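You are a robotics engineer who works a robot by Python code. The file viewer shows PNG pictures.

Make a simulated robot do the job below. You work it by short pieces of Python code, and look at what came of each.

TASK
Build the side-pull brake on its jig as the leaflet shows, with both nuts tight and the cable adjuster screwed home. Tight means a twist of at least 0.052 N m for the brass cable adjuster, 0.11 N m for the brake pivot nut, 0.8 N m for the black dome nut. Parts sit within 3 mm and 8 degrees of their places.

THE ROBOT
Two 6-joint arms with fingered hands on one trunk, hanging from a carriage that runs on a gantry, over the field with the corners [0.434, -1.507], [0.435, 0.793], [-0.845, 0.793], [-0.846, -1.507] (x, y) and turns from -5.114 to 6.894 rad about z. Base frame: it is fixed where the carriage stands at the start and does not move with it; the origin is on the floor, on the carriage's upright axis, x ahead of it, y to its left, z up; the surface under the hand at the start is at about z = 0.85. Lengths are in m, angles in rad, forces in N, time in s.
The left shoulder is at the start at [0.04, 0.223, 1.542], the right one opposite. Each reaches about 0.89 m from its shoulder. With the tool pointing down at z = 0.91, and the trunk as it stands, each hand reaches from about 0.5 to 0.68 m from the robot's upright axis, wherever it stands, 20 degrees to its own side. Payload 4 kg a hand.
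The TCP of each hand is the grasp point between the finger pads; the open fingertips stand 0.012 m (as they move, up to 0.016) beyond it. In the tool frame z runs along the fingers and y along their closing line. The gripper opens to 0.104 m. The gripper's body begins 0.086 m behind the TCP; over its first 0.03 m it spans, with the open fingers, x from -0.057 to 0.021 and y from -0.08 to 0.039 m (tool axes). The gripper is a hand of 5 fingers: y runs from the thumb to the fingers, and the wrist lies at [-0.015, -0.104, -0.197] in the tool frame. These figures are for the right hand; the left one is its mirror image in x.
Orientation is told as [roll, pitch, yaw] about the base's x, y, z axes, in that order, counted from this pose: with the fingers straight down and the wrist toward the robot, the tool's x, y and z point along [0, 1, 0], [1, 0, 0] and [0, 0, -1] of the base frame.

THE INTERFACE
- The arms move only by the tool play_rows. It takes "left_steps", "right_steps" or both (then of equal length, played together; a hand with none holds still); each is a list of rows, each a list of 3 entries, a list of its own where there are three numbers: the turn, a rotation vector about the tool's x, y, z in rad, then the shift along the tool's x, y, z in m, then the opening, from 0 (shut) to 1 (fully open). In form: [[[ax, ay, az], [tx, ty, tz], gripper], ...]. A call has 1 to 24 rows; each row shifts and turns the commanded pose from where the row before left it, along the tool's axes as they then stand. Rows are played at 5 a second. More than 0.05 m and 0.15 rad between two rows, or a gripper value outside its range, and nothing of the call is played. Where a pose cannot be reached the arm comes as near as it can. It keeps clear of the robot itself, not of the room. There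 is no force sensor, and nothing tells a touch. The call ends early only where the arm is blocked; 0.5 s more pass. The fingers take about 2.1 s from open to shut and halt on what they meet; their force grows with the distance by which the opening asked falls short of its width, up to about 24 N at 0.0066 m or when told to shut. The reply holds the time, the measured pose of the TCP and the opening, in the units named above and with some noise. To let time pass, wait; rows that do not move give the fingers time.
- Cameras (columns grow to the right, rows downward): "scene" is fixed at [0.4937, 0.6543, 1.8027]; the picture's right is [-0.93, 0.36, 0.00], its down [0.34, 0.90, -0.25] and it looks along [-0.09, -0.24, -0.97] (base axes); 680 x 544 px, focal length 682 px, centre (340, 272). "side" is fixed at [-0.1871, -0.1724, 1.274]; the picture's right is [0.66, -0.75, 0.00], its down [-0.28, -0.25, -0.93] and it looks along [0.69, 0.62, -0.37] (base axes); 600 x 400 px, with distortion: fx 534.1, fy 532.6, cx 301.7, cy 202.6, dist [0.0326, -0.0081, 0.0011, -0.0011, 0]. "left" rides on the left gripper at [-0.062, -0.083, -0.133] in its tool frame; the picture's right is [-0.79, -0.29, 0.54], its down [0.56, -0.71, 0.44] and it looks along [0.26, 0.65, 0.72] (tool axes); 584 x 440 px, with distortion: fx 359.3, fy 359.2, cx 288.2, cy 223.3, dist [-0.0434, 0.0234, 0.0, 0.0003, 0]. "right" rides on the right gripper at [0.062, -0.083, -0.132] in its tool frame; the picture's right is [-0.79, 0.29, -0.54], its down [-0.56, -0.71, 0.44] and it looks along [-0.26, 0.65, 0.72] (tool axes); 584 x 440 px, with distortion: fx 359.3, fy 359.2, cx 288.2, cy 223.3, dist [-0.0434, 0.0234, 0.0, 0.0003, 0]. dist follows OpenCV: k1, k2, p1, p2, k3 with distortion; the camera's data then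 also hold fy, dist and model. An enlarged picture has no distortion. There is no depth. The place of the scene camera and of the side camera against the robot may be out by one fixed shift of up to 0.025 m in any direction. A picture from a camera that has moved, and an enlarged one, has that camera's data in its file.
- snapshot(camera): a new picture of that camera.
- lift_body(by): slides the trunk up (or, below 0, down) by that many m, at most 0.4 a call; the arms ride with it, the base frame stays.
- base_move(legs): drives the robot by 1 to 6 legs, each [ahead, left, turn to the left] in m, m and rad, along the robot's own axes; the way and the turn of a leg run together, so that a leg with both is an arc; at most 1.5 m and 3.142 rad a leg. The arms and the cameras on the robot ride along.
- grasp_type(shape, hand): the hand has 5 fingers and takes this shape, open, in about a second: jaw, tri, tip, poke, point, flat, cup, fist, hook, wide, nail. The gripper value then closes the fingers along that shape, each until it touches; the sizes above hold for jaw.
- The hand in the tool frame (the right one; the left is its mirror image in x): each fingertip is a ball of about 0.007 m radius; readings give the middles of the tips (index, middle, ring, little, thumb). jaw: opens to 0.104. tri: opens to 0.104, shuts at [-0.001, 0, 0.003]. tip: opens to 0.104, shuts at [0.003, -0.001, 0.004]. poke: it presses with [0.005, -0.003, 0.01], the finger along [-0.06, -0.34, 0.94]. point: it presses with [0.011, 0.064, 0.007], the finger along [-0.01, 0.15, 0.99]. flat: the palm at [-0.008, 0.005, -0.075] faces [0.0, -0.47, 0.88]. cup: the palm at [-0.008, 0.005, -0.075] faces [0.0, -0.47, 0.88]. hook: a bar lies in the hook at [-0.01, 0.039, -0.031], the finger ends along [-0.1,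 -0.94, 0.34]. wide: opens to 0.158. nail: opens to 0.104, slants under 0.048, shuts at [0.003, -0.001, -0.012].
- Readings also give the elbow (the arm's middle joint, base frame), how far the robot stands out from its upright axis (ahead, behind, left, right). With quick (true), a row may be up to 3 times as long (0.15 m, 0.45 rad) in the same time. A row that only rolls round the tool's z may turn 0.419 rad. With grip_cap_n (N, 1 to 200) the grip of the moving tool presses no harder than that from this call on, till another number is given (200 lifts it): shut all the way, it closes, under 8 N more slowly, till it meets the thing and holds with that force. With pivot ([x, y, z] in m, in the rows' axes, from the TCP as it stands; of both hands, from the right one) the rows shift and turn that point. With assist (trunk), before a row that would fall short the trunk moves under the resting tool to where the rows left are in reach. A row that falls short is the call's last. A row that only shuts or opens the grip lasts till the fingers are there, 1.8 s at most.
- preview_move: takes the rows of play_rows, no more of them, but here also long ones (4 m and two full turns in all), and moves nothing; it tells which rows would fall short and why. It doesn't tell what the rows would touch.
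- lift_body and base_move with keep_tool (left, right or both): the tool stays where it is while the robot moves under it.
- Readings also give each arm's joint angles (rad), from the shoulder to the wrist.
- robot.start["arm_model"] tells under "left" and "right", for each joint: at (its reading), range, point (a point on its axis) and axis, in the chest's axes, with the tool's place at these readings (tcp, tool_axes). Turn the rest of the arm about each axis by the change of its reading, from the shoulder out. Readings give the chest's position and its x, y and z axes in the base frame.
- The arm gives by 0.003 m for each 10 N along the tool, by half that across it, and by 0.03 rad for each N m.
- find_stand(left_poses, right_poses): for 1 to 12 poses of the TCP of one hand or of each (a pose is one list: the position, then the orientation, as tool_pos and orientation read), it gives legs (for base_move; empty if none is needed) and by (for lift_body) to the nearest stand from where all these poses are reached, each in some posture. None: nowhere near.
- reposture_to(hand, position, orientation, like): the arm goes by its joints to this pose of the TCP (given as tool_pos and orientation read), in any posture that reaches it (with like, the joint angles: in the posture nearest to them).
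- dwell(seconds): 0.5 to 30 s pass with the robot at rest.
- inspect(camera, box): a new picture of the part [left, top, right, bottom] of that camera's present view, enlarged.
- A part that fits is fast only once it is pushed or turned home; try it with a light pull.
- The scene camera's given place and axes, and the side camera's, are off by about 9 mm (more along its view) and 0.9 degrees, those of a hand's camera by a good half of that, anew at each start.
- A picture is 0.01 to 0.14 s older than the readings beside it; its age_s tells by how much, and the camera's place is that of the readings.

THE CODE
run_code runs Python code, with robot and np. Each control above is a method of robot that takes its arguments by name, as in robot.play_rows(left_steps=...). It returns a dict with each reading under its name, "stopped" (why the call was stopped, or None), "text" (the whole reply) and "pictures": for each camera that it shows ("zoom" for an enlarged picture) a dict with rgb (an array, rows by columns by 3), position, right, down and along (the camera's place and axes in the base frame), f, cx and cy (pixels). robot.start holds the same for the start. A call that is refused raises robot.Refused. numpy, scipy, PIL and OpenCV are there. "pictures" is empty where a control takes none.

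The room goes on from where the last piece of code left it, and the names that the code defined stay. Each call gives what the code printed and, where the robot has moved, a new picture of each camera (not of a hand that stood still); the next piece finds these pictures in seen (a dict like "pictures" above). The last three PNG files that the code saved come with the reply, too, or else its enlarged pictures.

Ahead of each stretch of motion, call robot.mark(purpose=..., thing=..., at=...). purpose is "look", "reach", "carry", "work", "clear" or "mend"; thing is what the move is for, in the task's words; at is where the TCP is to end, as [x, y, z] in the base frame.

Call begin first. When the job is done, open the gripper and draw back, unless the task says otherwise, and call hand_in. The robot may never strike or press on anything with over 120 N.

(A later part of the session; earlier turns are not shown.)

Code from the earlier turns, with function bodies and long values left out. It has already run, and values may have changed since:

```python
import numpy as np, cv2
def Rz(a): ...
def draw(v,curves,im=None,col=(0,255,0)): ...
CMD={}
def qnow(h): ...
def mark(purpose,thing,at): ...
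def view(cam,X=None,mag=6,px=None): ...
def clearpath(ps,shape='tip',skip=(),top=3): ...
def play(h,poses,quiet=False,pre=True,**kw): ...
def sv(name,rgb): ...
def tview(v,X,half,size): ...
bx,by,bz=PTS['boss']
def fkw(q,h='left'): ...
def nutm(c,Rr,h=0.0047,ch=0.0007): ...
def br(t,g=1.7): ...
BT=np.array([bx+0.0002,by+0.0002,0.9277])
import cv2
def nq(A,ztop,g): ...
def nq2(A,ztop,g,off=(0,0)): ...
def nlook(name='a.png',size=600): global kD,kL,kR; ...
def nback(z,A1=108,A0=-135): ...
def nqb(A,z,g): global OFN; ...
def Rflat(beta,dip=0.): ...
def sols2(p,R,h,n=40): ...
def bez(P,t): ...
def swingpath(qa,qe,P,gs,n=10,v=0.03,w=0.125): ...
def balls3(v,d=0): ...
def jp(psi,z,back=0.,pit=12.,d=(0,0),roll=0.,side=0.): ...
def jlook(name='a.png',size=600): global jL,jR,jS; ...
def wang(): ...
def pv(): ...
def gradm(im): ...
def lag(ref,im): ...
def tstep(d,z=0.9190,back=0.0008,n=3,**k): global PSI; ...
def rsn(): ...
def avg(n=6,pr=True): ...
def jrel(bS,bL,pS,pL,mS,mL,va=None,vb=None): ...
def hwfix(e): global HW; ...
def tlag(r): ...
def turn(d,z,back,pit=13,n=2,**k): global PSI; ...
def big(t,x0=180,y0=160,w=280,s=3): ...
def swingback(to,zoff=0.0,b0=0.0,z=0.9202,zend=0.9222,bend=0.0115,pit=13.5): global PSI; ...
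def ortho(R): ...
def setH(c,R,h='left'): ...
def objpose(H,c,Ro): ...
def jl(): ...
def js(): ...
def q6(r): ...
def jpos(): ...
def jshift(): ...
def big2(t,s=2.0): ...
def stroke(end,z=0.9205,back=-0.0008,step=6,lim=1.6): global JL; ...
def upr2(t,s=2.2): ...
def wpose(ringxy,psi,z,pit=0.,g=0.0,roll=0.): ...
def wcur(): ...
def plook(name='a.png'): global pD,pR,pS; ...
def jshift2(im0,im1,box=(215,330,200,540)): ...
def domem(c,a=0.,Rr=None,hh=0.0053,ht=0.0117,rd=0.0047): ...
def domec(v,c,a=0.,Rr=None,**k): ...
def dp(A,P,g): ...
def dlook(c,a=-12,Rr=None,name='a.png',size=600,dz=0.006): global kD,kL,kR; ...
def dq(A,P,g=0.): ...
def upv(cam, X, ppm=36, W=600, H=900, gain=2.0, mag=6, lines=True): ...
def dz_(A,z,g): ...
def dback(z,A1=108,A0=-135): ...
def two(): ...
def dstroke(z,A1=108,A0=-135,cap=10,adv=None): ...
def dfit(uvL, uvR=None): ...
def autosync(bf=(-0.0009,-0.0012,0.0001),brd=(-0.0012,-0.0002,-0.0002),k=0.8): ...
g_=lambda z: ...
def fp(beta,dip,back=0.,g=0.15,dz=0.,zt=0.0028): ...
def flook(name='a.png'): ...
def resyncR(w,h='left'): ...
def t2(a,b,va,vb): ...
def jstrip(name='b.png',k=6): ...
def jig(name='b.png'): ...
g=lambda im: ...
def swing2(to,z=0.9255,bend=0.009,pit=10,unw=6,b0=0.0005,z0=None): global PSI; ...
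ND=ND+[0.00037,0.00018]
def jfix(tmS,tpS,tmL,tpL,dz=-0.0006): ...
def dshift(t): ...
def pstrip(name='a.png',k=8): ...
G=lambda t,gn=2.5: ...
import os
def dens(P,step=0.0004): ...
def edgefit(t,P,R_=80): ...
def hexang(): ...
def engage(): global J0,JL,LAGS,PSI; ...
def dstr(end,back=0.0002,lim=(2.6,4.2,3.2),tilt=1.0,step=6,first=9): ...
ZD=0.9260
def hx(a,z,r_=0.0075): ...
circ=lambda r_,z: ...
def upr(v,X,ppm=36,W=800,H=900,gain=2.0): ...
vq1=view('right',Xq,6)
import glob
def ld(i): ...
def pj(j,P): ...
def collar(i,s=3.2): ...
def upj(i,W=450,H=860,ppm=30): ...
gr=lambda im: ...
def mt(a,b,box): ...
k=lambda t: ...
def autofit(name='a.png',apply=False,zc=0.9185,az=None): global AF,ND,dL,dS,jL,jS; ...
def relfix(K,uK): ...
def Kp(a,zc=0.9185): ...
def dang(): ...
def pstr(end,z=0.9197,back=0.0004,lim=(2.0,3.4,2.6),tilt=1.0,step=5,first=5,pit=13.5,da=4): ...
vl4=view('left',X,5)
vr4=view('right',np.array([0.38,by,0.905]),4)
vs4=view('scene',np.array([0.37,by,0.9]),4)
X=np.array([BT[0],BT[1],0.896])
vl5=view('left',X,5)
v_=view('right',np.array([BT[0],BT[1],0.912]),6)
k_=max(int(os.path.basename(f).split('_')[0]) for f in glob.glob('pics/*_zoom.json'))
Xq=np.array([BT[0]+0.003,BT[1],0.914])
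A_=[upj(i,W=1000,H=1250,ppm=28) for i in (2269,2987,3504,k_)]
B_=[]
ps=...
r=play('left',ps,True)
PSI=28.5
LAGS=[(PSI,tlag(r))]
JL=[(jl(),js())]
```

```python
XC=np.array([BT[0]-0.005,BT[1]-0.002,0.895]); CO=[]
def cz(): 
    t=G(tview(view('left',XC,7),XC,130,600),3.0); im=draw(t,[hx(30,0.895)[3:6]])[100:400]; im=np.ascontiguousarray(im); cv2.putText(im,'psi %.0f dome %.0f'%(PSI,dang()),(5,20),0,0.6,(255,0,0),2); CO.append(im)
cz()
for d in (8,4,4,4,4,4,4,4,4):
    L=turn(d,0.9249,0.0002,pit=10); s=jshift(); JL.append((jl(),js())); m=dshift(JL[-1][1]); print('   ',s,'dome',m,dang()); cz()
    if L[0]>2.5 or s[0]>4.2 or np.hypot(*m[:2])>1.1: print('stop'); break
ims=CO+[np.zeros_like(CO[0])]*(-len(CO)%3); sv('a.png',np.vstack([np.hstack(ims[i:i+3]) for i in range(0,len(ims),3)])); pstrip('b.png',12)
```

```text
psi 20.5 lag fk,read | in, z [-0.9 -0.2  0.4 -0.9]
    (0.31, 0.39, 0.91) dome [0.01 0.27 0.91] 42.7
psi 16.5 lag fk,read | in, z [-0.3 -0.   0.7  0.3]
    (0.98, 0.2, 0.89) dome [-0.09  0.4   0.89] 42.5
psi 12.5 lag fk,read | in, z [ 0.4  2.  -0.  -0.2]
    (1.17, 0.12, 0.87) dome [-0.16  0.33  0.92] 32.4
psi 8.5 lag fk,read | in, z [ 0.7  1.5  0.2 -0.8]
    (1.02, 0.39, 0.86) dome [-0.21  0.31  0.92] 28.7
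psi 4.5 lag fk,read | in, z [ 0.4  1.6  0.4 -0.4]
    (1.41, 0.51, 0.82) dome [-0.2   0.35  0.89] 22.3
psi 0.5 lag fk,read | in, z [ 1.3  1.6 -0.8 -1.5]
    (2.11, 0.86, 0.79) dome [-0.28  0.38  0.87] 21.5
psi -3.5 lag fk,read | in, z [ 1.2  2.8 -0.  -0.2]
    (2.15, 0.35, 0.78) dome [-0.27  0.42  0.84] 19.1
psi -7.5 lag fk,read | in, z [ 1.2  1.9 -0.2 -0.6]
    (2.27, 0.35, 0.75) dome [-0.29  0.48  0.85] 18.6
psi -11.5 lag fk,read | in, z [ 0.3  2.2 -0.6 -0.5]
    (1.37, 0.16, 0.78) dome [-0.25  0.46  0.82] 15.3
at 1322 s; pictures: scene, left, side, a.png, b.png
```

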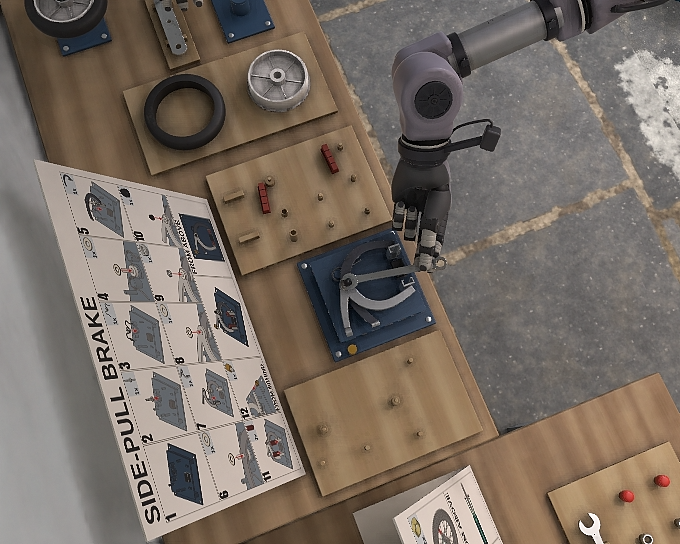

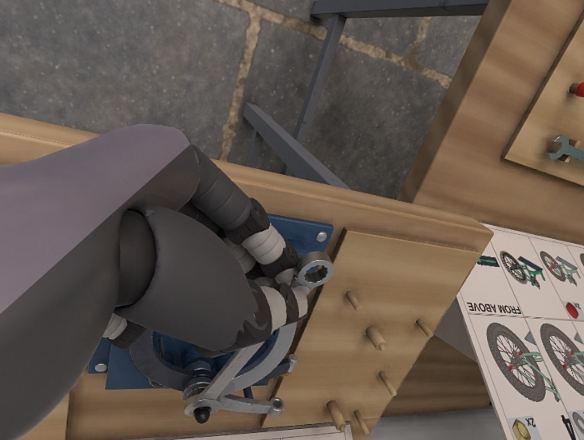

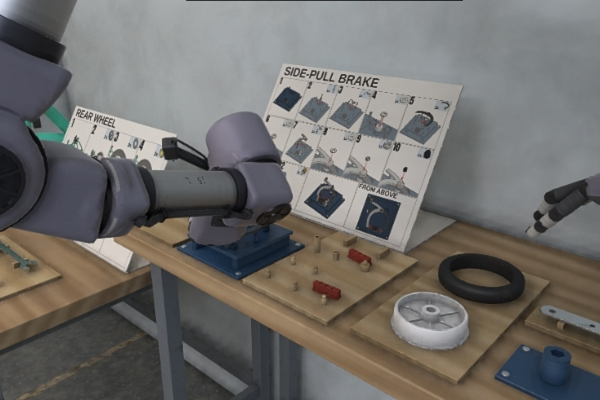

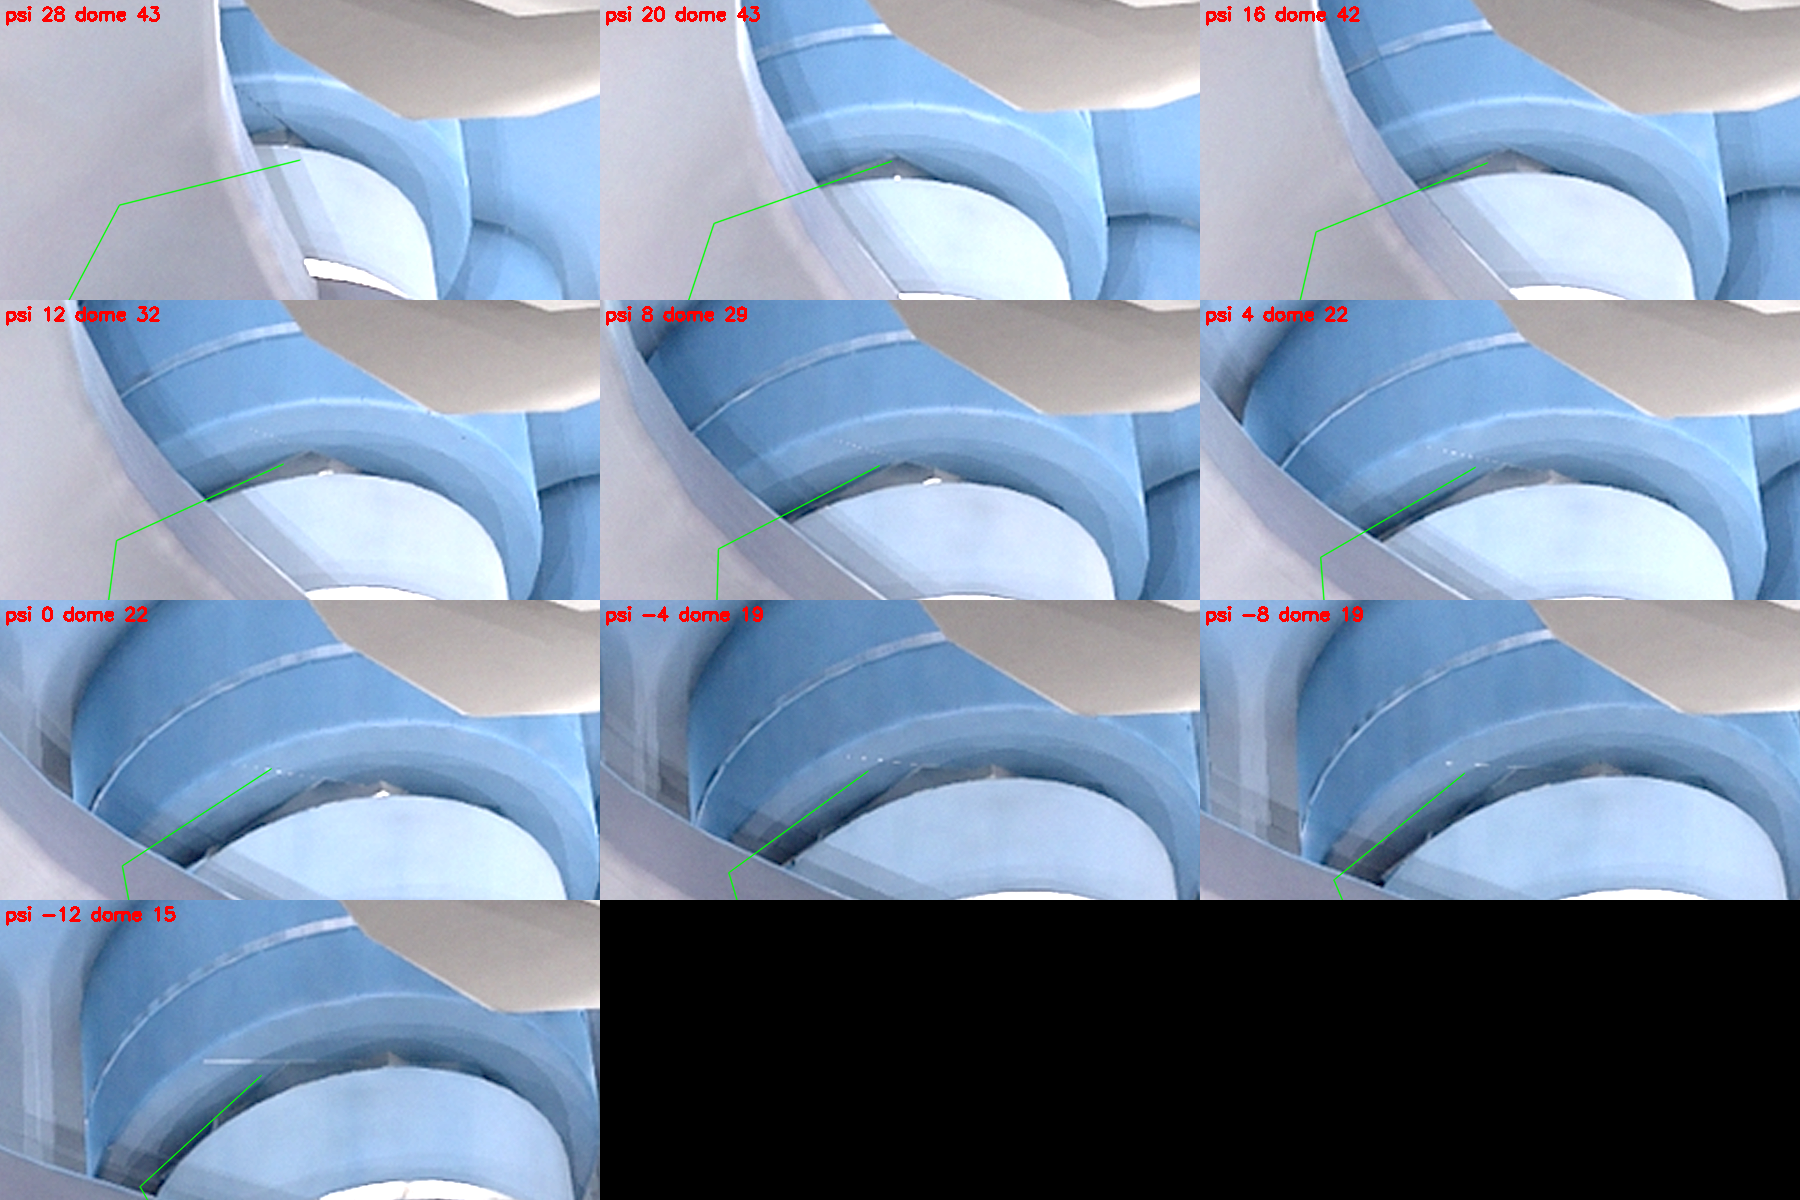

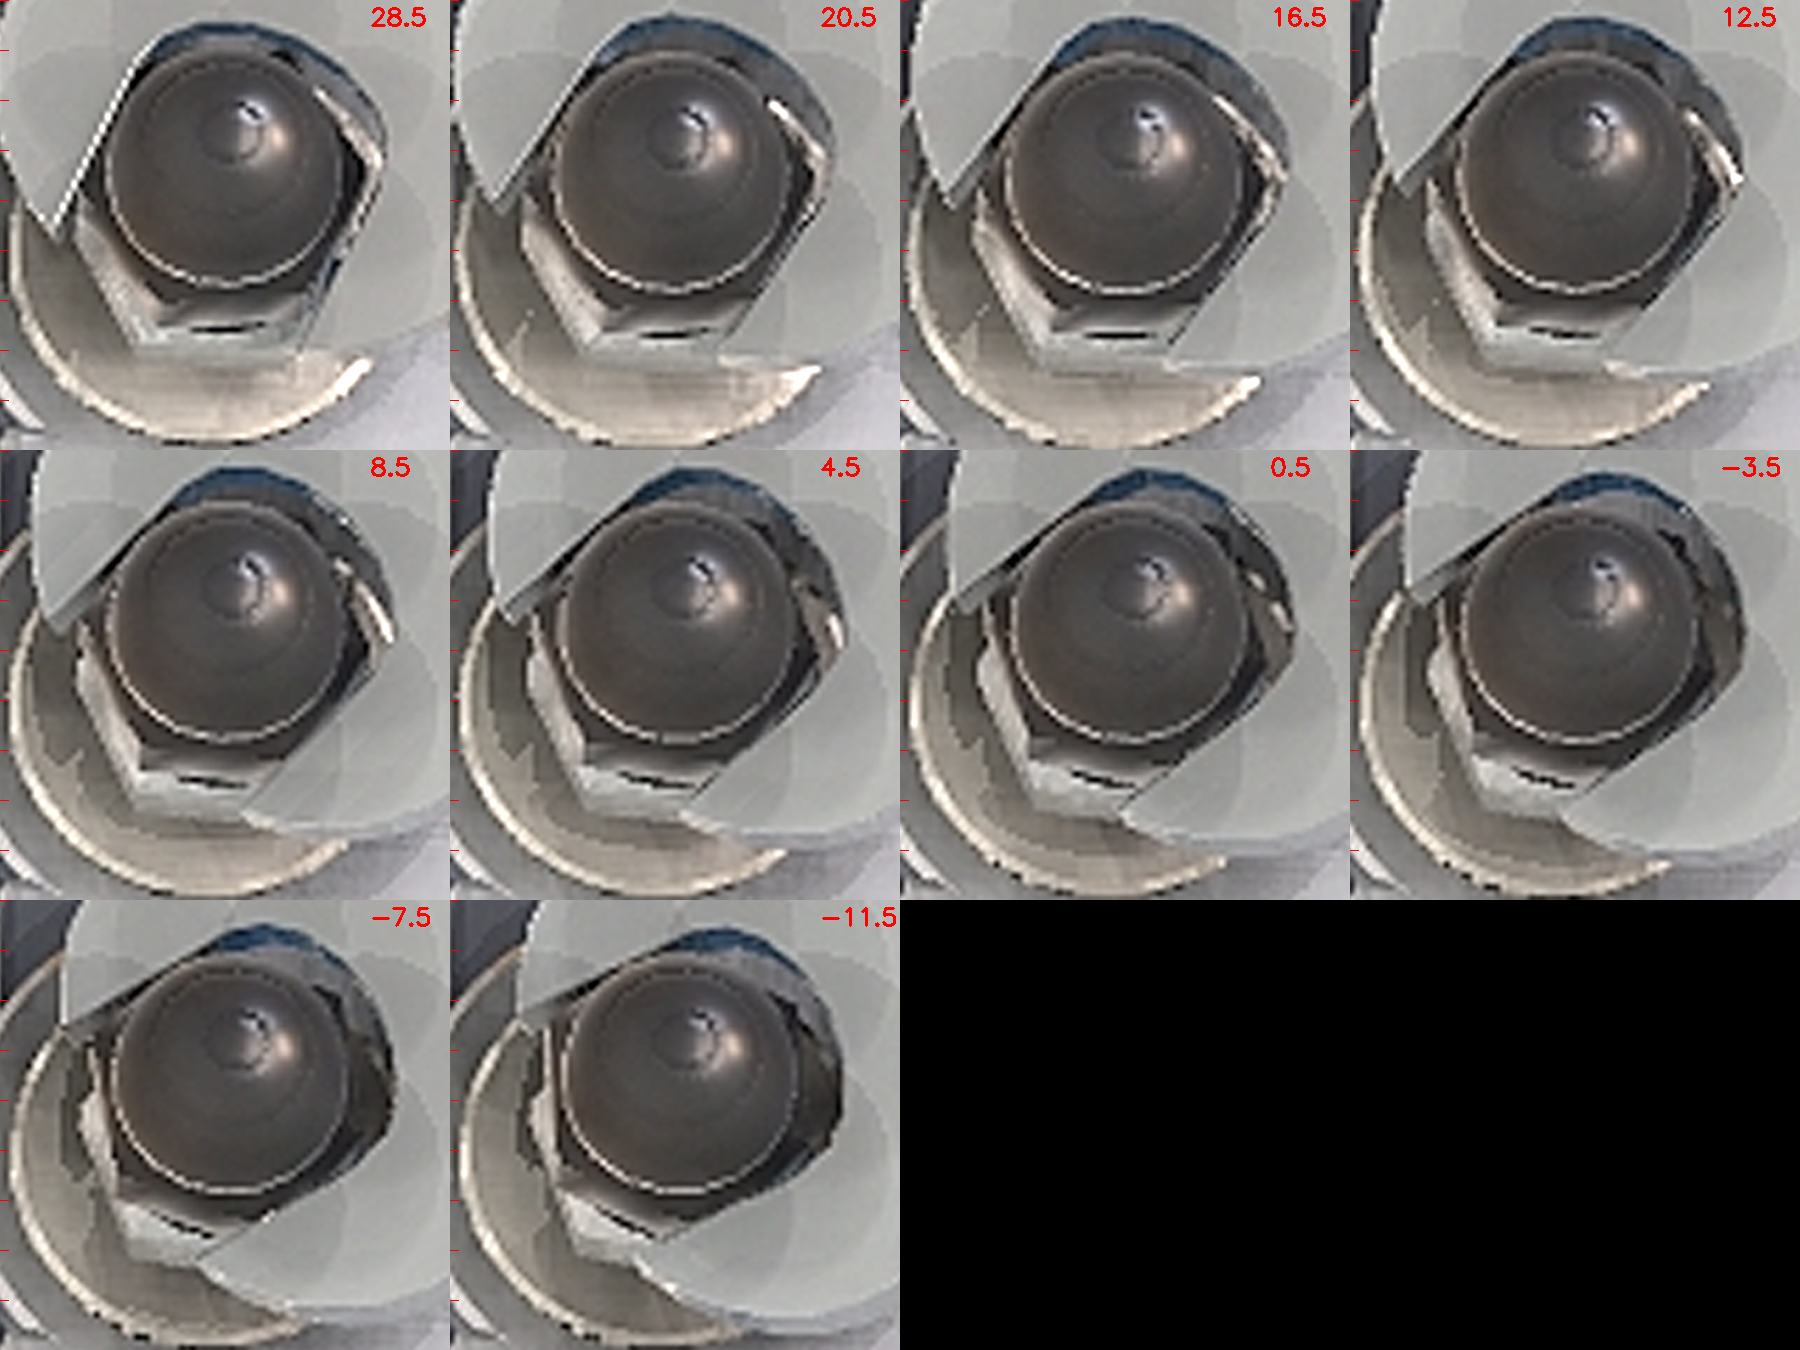

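```python
import inspect, time
print(PSI, ZD, CMD['left'][0], LAGS[-5:])
mark('work','dome nut',list(jp(-30,ZD,0.0002,10)[0]))
ok=dstr(-24,back=0.0003,lim=(3.2,5,4.5),tilt=1.3,step=6.5,first=6.5); cz(); print(dang())
sv('a.png',np.vstack(CO[-3:]))
sv('b.png',np.hstack([br(JL[-1][0],1.4)['rgb'] if isinstance(br(JL[-1][0],1.4),dict) else br(JL[-1][0],1.4), JL[-1][1]['rgb']]))
```

```text
-11.5 0.926 [0.2912 0.4807 0.9431] [(4.5, array([ 0.4,  1.6,  0.4, -0.4])), (0.5, array([ 1.3,  1.6, -0.8, -1.5])), (-3.5, array([ 1.2,  2.8, -0. , -0.2])), (-7.5, array([ 1.2,  1.9, -0.2, -0.6])), (-11.5, array([ 0.3,  2.2, -0.6, -0.5]))]
psi -18.0 lag fk,read | in, z [-0.1  0.1 -0.6 -1.2]
    (1.33, -0.04, 0.76) dome [-0.27  0.42  0.82]
psi -24.0 lag fk,read | in, z [-0.   1.3 -0.9 -0.6]
    (1.05, -0.12, 0.75) dome [-0.28  0.38  0.85]
0.8
at 1324 s; pictures: scene, left, side, a.png, b.png
```

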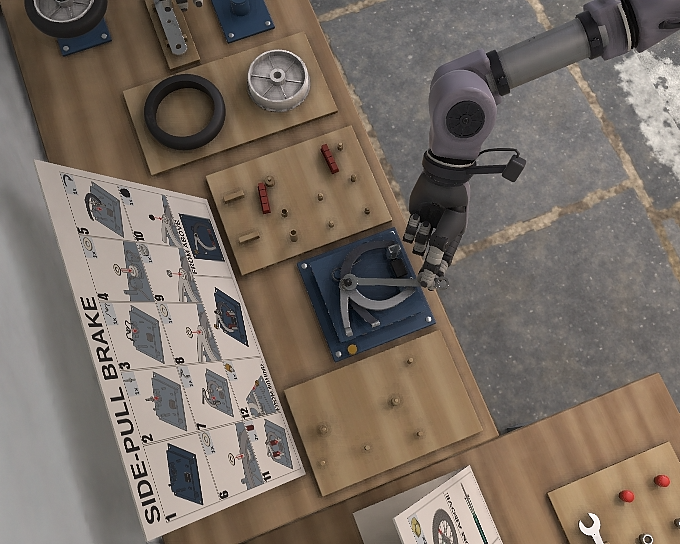

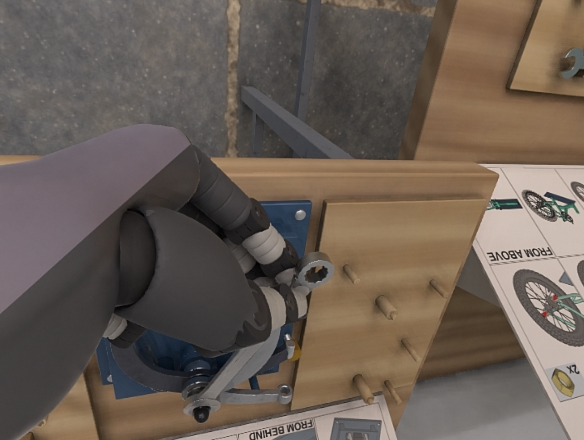

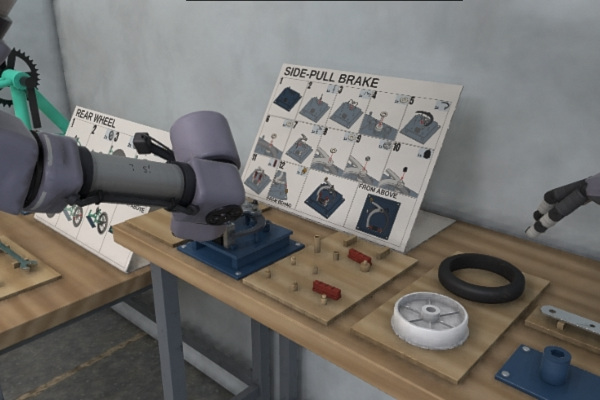

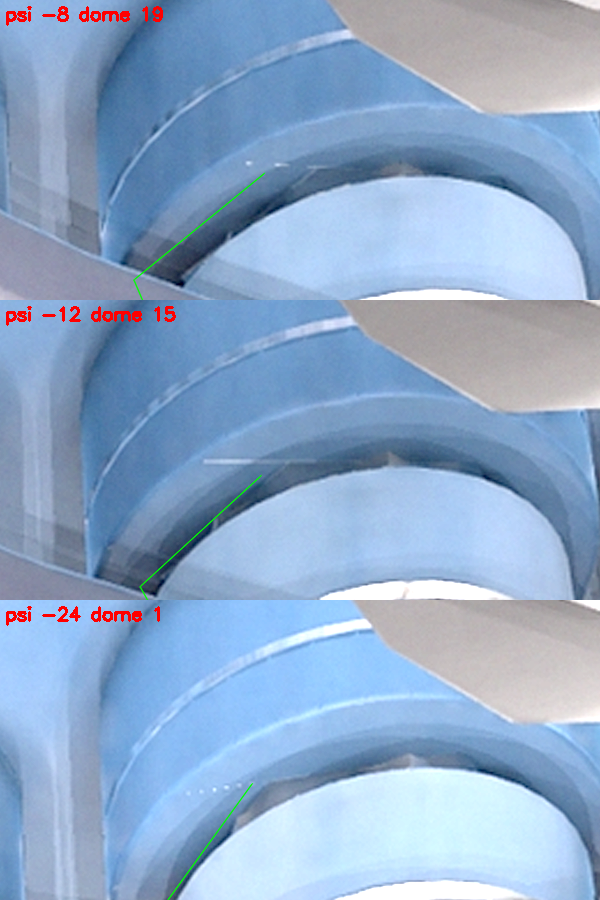

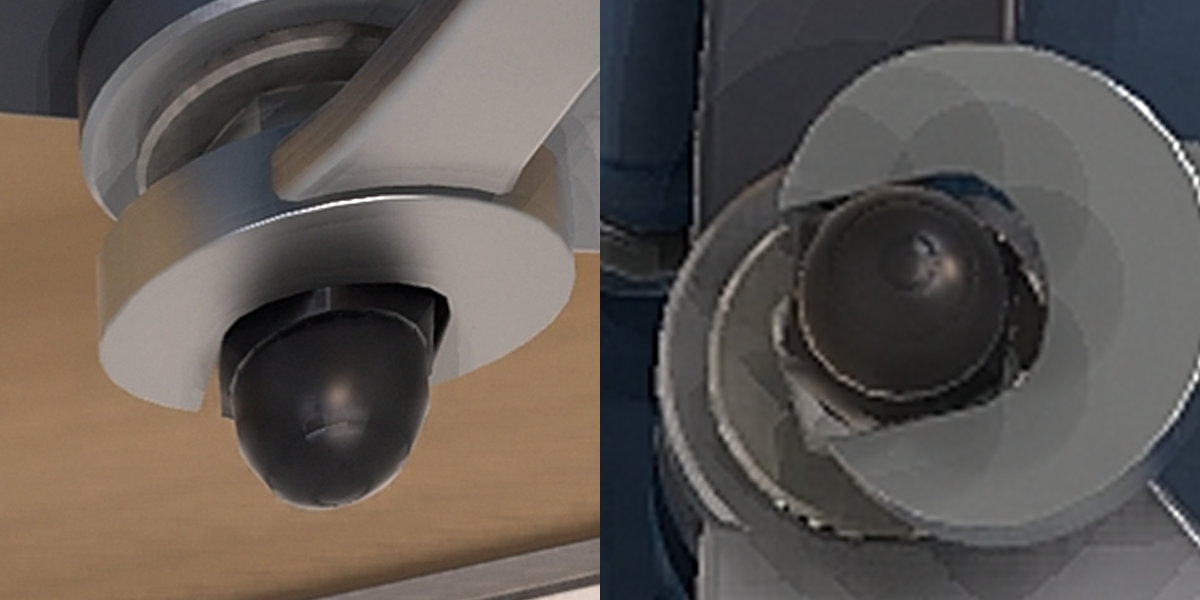

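```python
ok=dstr(-32,back=0.0004,lim=(3.2,5,4.5),tilt=1.3,step=8,first=8); cz(); print(dang())
sv('a.png',np.vstack(CO[-3:]))
a=br(JL[-1][0],1.4); a=a['rgb'] if isinstance(a,dict) else a
sv('b.png',np.hstack([a, G(JL[-1][1],1.6)['rgb'] if isinstance(G(JL[-1][1],1.6),dict) else G(JL[-1][1],1.6)]))
```

```text
psi -32.0 lag fk,read | in, z [-1.  -0.2 -1.3 -1.6]
    (0.31, 0.0, 0.7) dome [-0.22  0.41  0.83]
50.9
at 1324 s; pictures: scene, left, side, a.png, b.png
```

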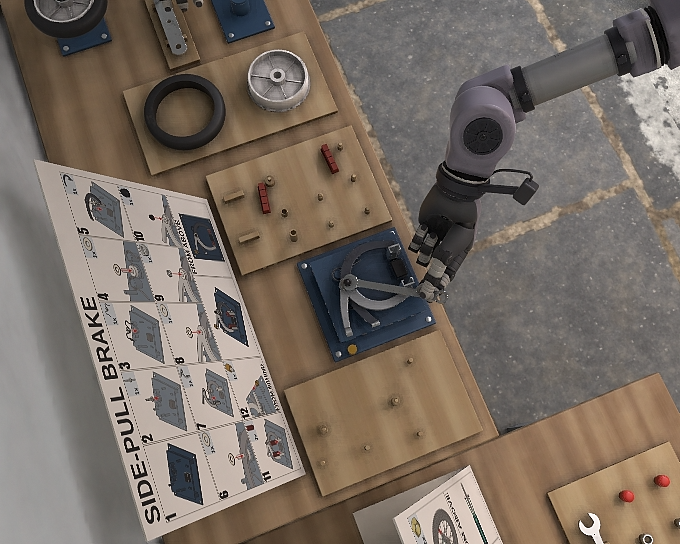

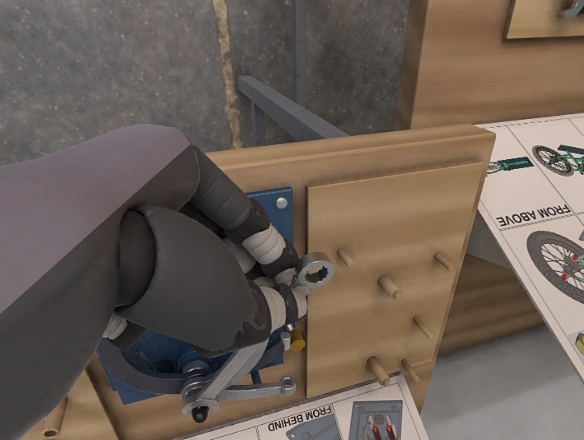

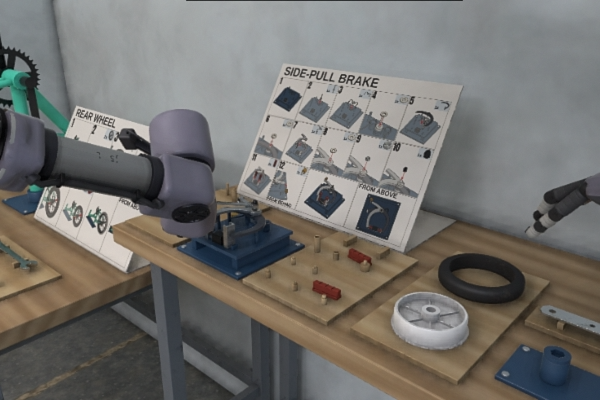

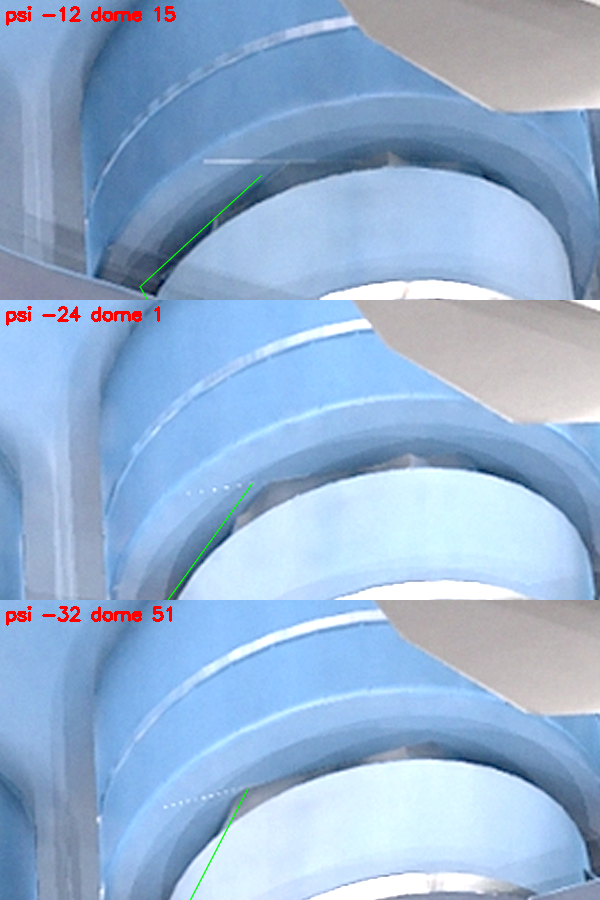

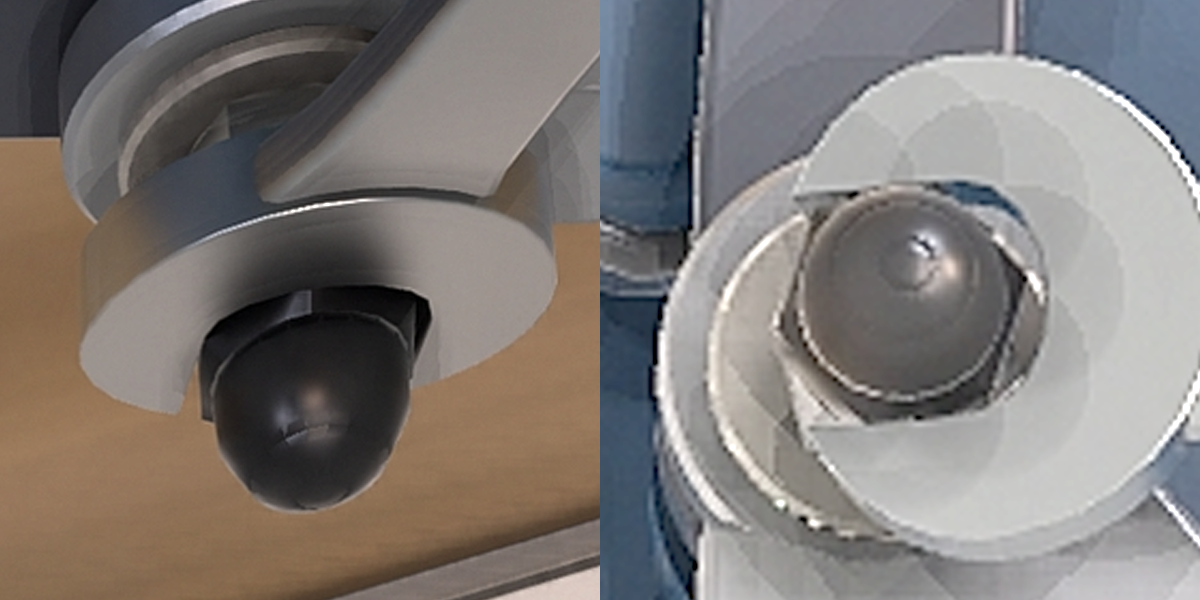

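```python
Xp=np.r_[BT[:2]+ND,0.9185]
t=G(tview(view('left',Xp,8),Xp,80,700),2.2)
ims=[]
for az in (17,25):
    ims.append(draw(t,nutm(Xp+[-0.0002,0.0004,0],Rz(np.radians(az)),ch=0.00055)[:2]))
sv('a.png',np.hstack([t['rgb']]+ims))
```

```text
scaled a.png 0.9047619047619048
at 1324 s; pictures: a.png
```

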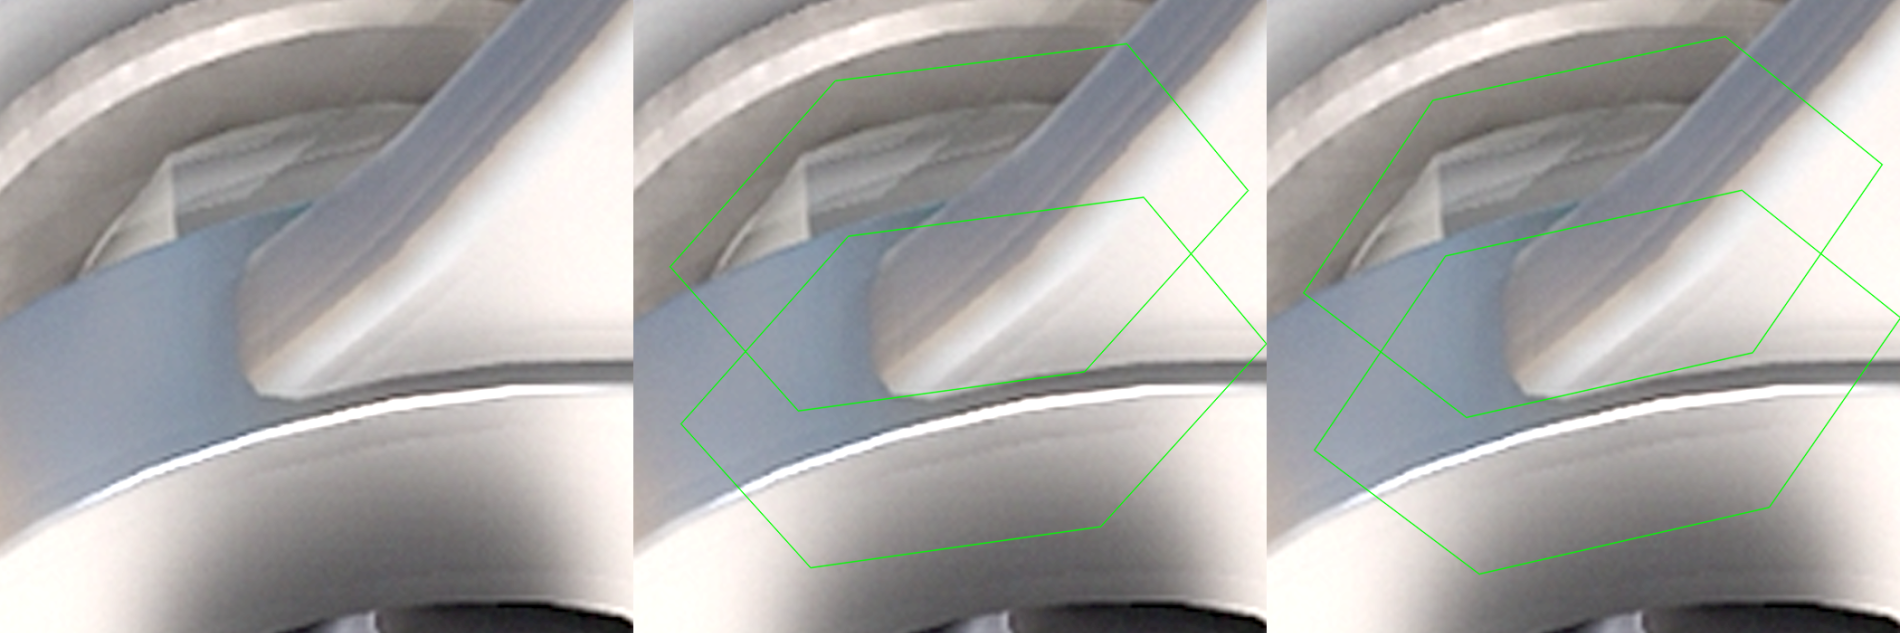

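```python
def swing3(to,z0,pit0,z1,pit1,bend=0.0118,unw=6,b0=0.0005):
    global PSI
    ps=[jp(PSI+unw*f,z0+dz,back=b,pit=pit0) for f,b,dz in ((0.45,b0,0),(0.8,b0+0.001,0),(1,0.004,0.0002),(1.1,0.008,0.0005),(1.3,0.0125,0.0008))]
    a0=PSI+unw*1.3; n=int(abs(to-a0)/6.5)+2; tt=np.linspace(0,1,n+1)[1:]; tt=tt*tt*(3-2*tt)*0.5+0.5*tt
    k=lambda t:max(0,(t-0.7)/0.3)
    ps+=[jp(a0+(to-a0)*t,z0+0.0008+(z1-z0-0.0008)*t,back=0.0145+(bend-0.0145)*k(t),pit=pit0+(pit1-pit0)*min(1,t*1.5)) for t in tt]
    ps+=[ps[-1]]
    cl=clearpath(ps,'tri',skip=('wrench','ring','dome','bolt')); print(cl[:2])
    if cl[0][0]<2.0: raise RuntimeError(str(cl))
    r=play('left',ps); PSI=float(to); return r
mark('reach','brake pivot nut',list(jp(8,0.9217,0.0118,13.5)[0]))
r=swing3(8,0.926,10,0.9217,13.5,bend=0.0125)
p,R=CMD['left']; print('read-cmd',((np.array(r['left_tool_pos'])-p)*1e3).round(1),'fk-cmd',((np.array(fkw(qnow('left'),'left')[0])-p)*1e3).round(1))
autofit('a.png',az=23)
```

```text
[(7.6, 'middle', 'hL', 1), (10.0, 'middle', 'lt7', 0)]
left670 t 1327.1 cmd [0.2809 0.4407 0.9461] rpy [ -43.4   69.2 -144.6] w 0.0 | read-cmd [-1.8 -0.8 -1.6] fk-cmd [ 0.  -2.1  0.4] rot [ 0.  3. -3.] 
read-cmd [-1.8 -0.8 -1.6] fk-cmd [-0.4 -0.4 -0.6]
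dome hex 52.1 ND [-0.13  0.02] dS [23. 16.] 8.8 dL [52. 24.] 6.8
at 1327 s; pictures: scene, left, side, a.png
```

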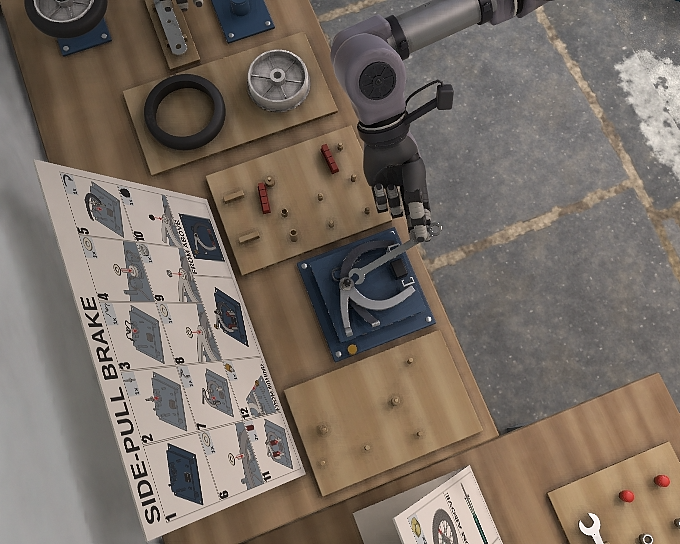

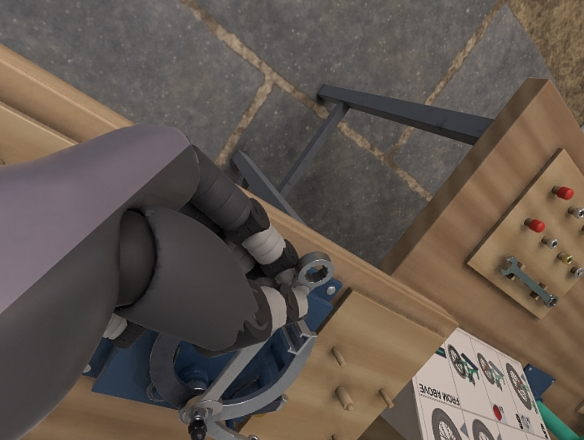

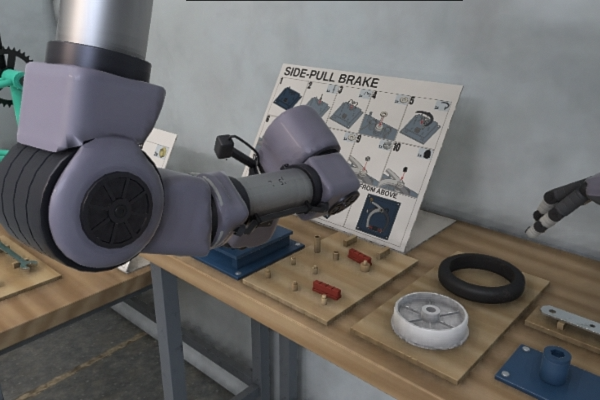

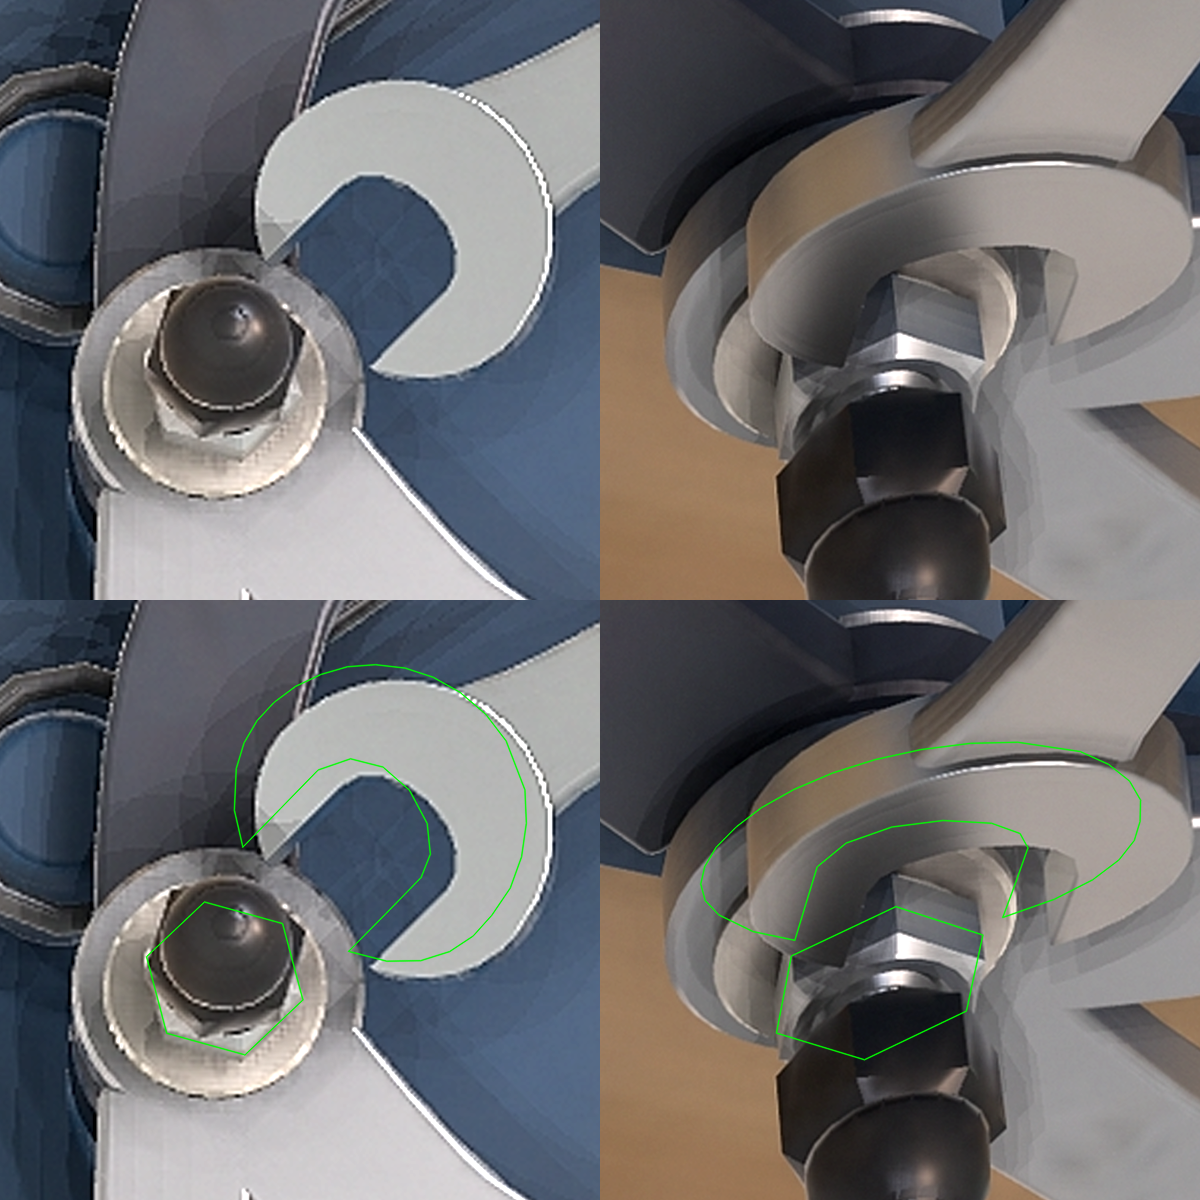

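```python
e=relfix(Kp(21+180),(296,333))
rs=[robot.dwell(seconds=0.5) for _ in range(0)]
p,R=CMD['left']
F=np.array([np.array(fkw(qnow('left'),'left')[0])-p]); print((F*1e3).round(1))
hwfix(e)
autofit('a.png',az=21)
```

```text
shL [-3. 27.] e [-1.   1.8  0.5]
[[-0.4 -0.4 -0.6]]
dome hex 52.1 ND [-0.13  0.02] dS [0. 1.] 8.8 dL [10. 24.] 6.4
at 1327 s; pictures: a.png
```

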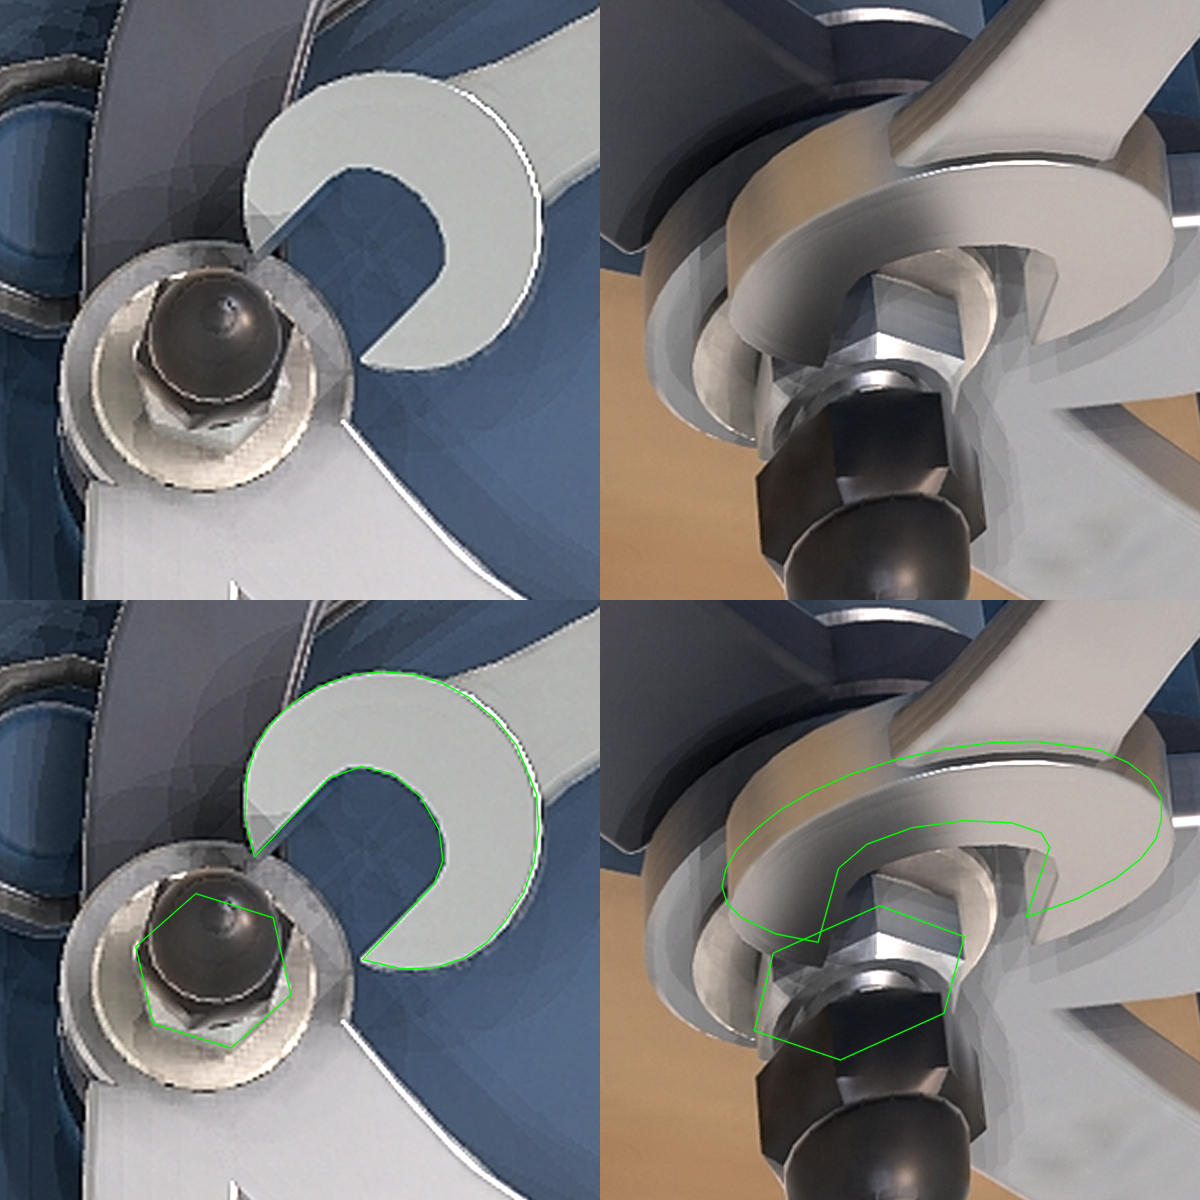

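```python
PSI=7.
def zin(b): return 0.9197+max(0,b-0.003)*(0.9217-0.9197)/(0.0118-0.003)
r=play('left',[jp(PSI,zin(0.0118),0.0118,13.5),jp(PSI,zin(0.0088),0.0088,13.5),jp(PSI,zin(0.0088),0.0088,13.5)])
autofit('a.png',az=21)
```

```text
left671 t 1327.9 cmd [0.2845 0.4444 0.9453] rpy [ -43.4   69.  -146.4] w 0.0 | read-cmd [-1.3 -0.4 -1.8] fk-cmd [-0.1 -2.5 -0.6] rot [4. 2. 1.] 
dome hex 50.6 ND [-0.13  0.02] dS [-3.  1.] 8.7 dL [ 9. 26.] 7.2
at 1328 s; pictures: scene, left, side, a.png
```

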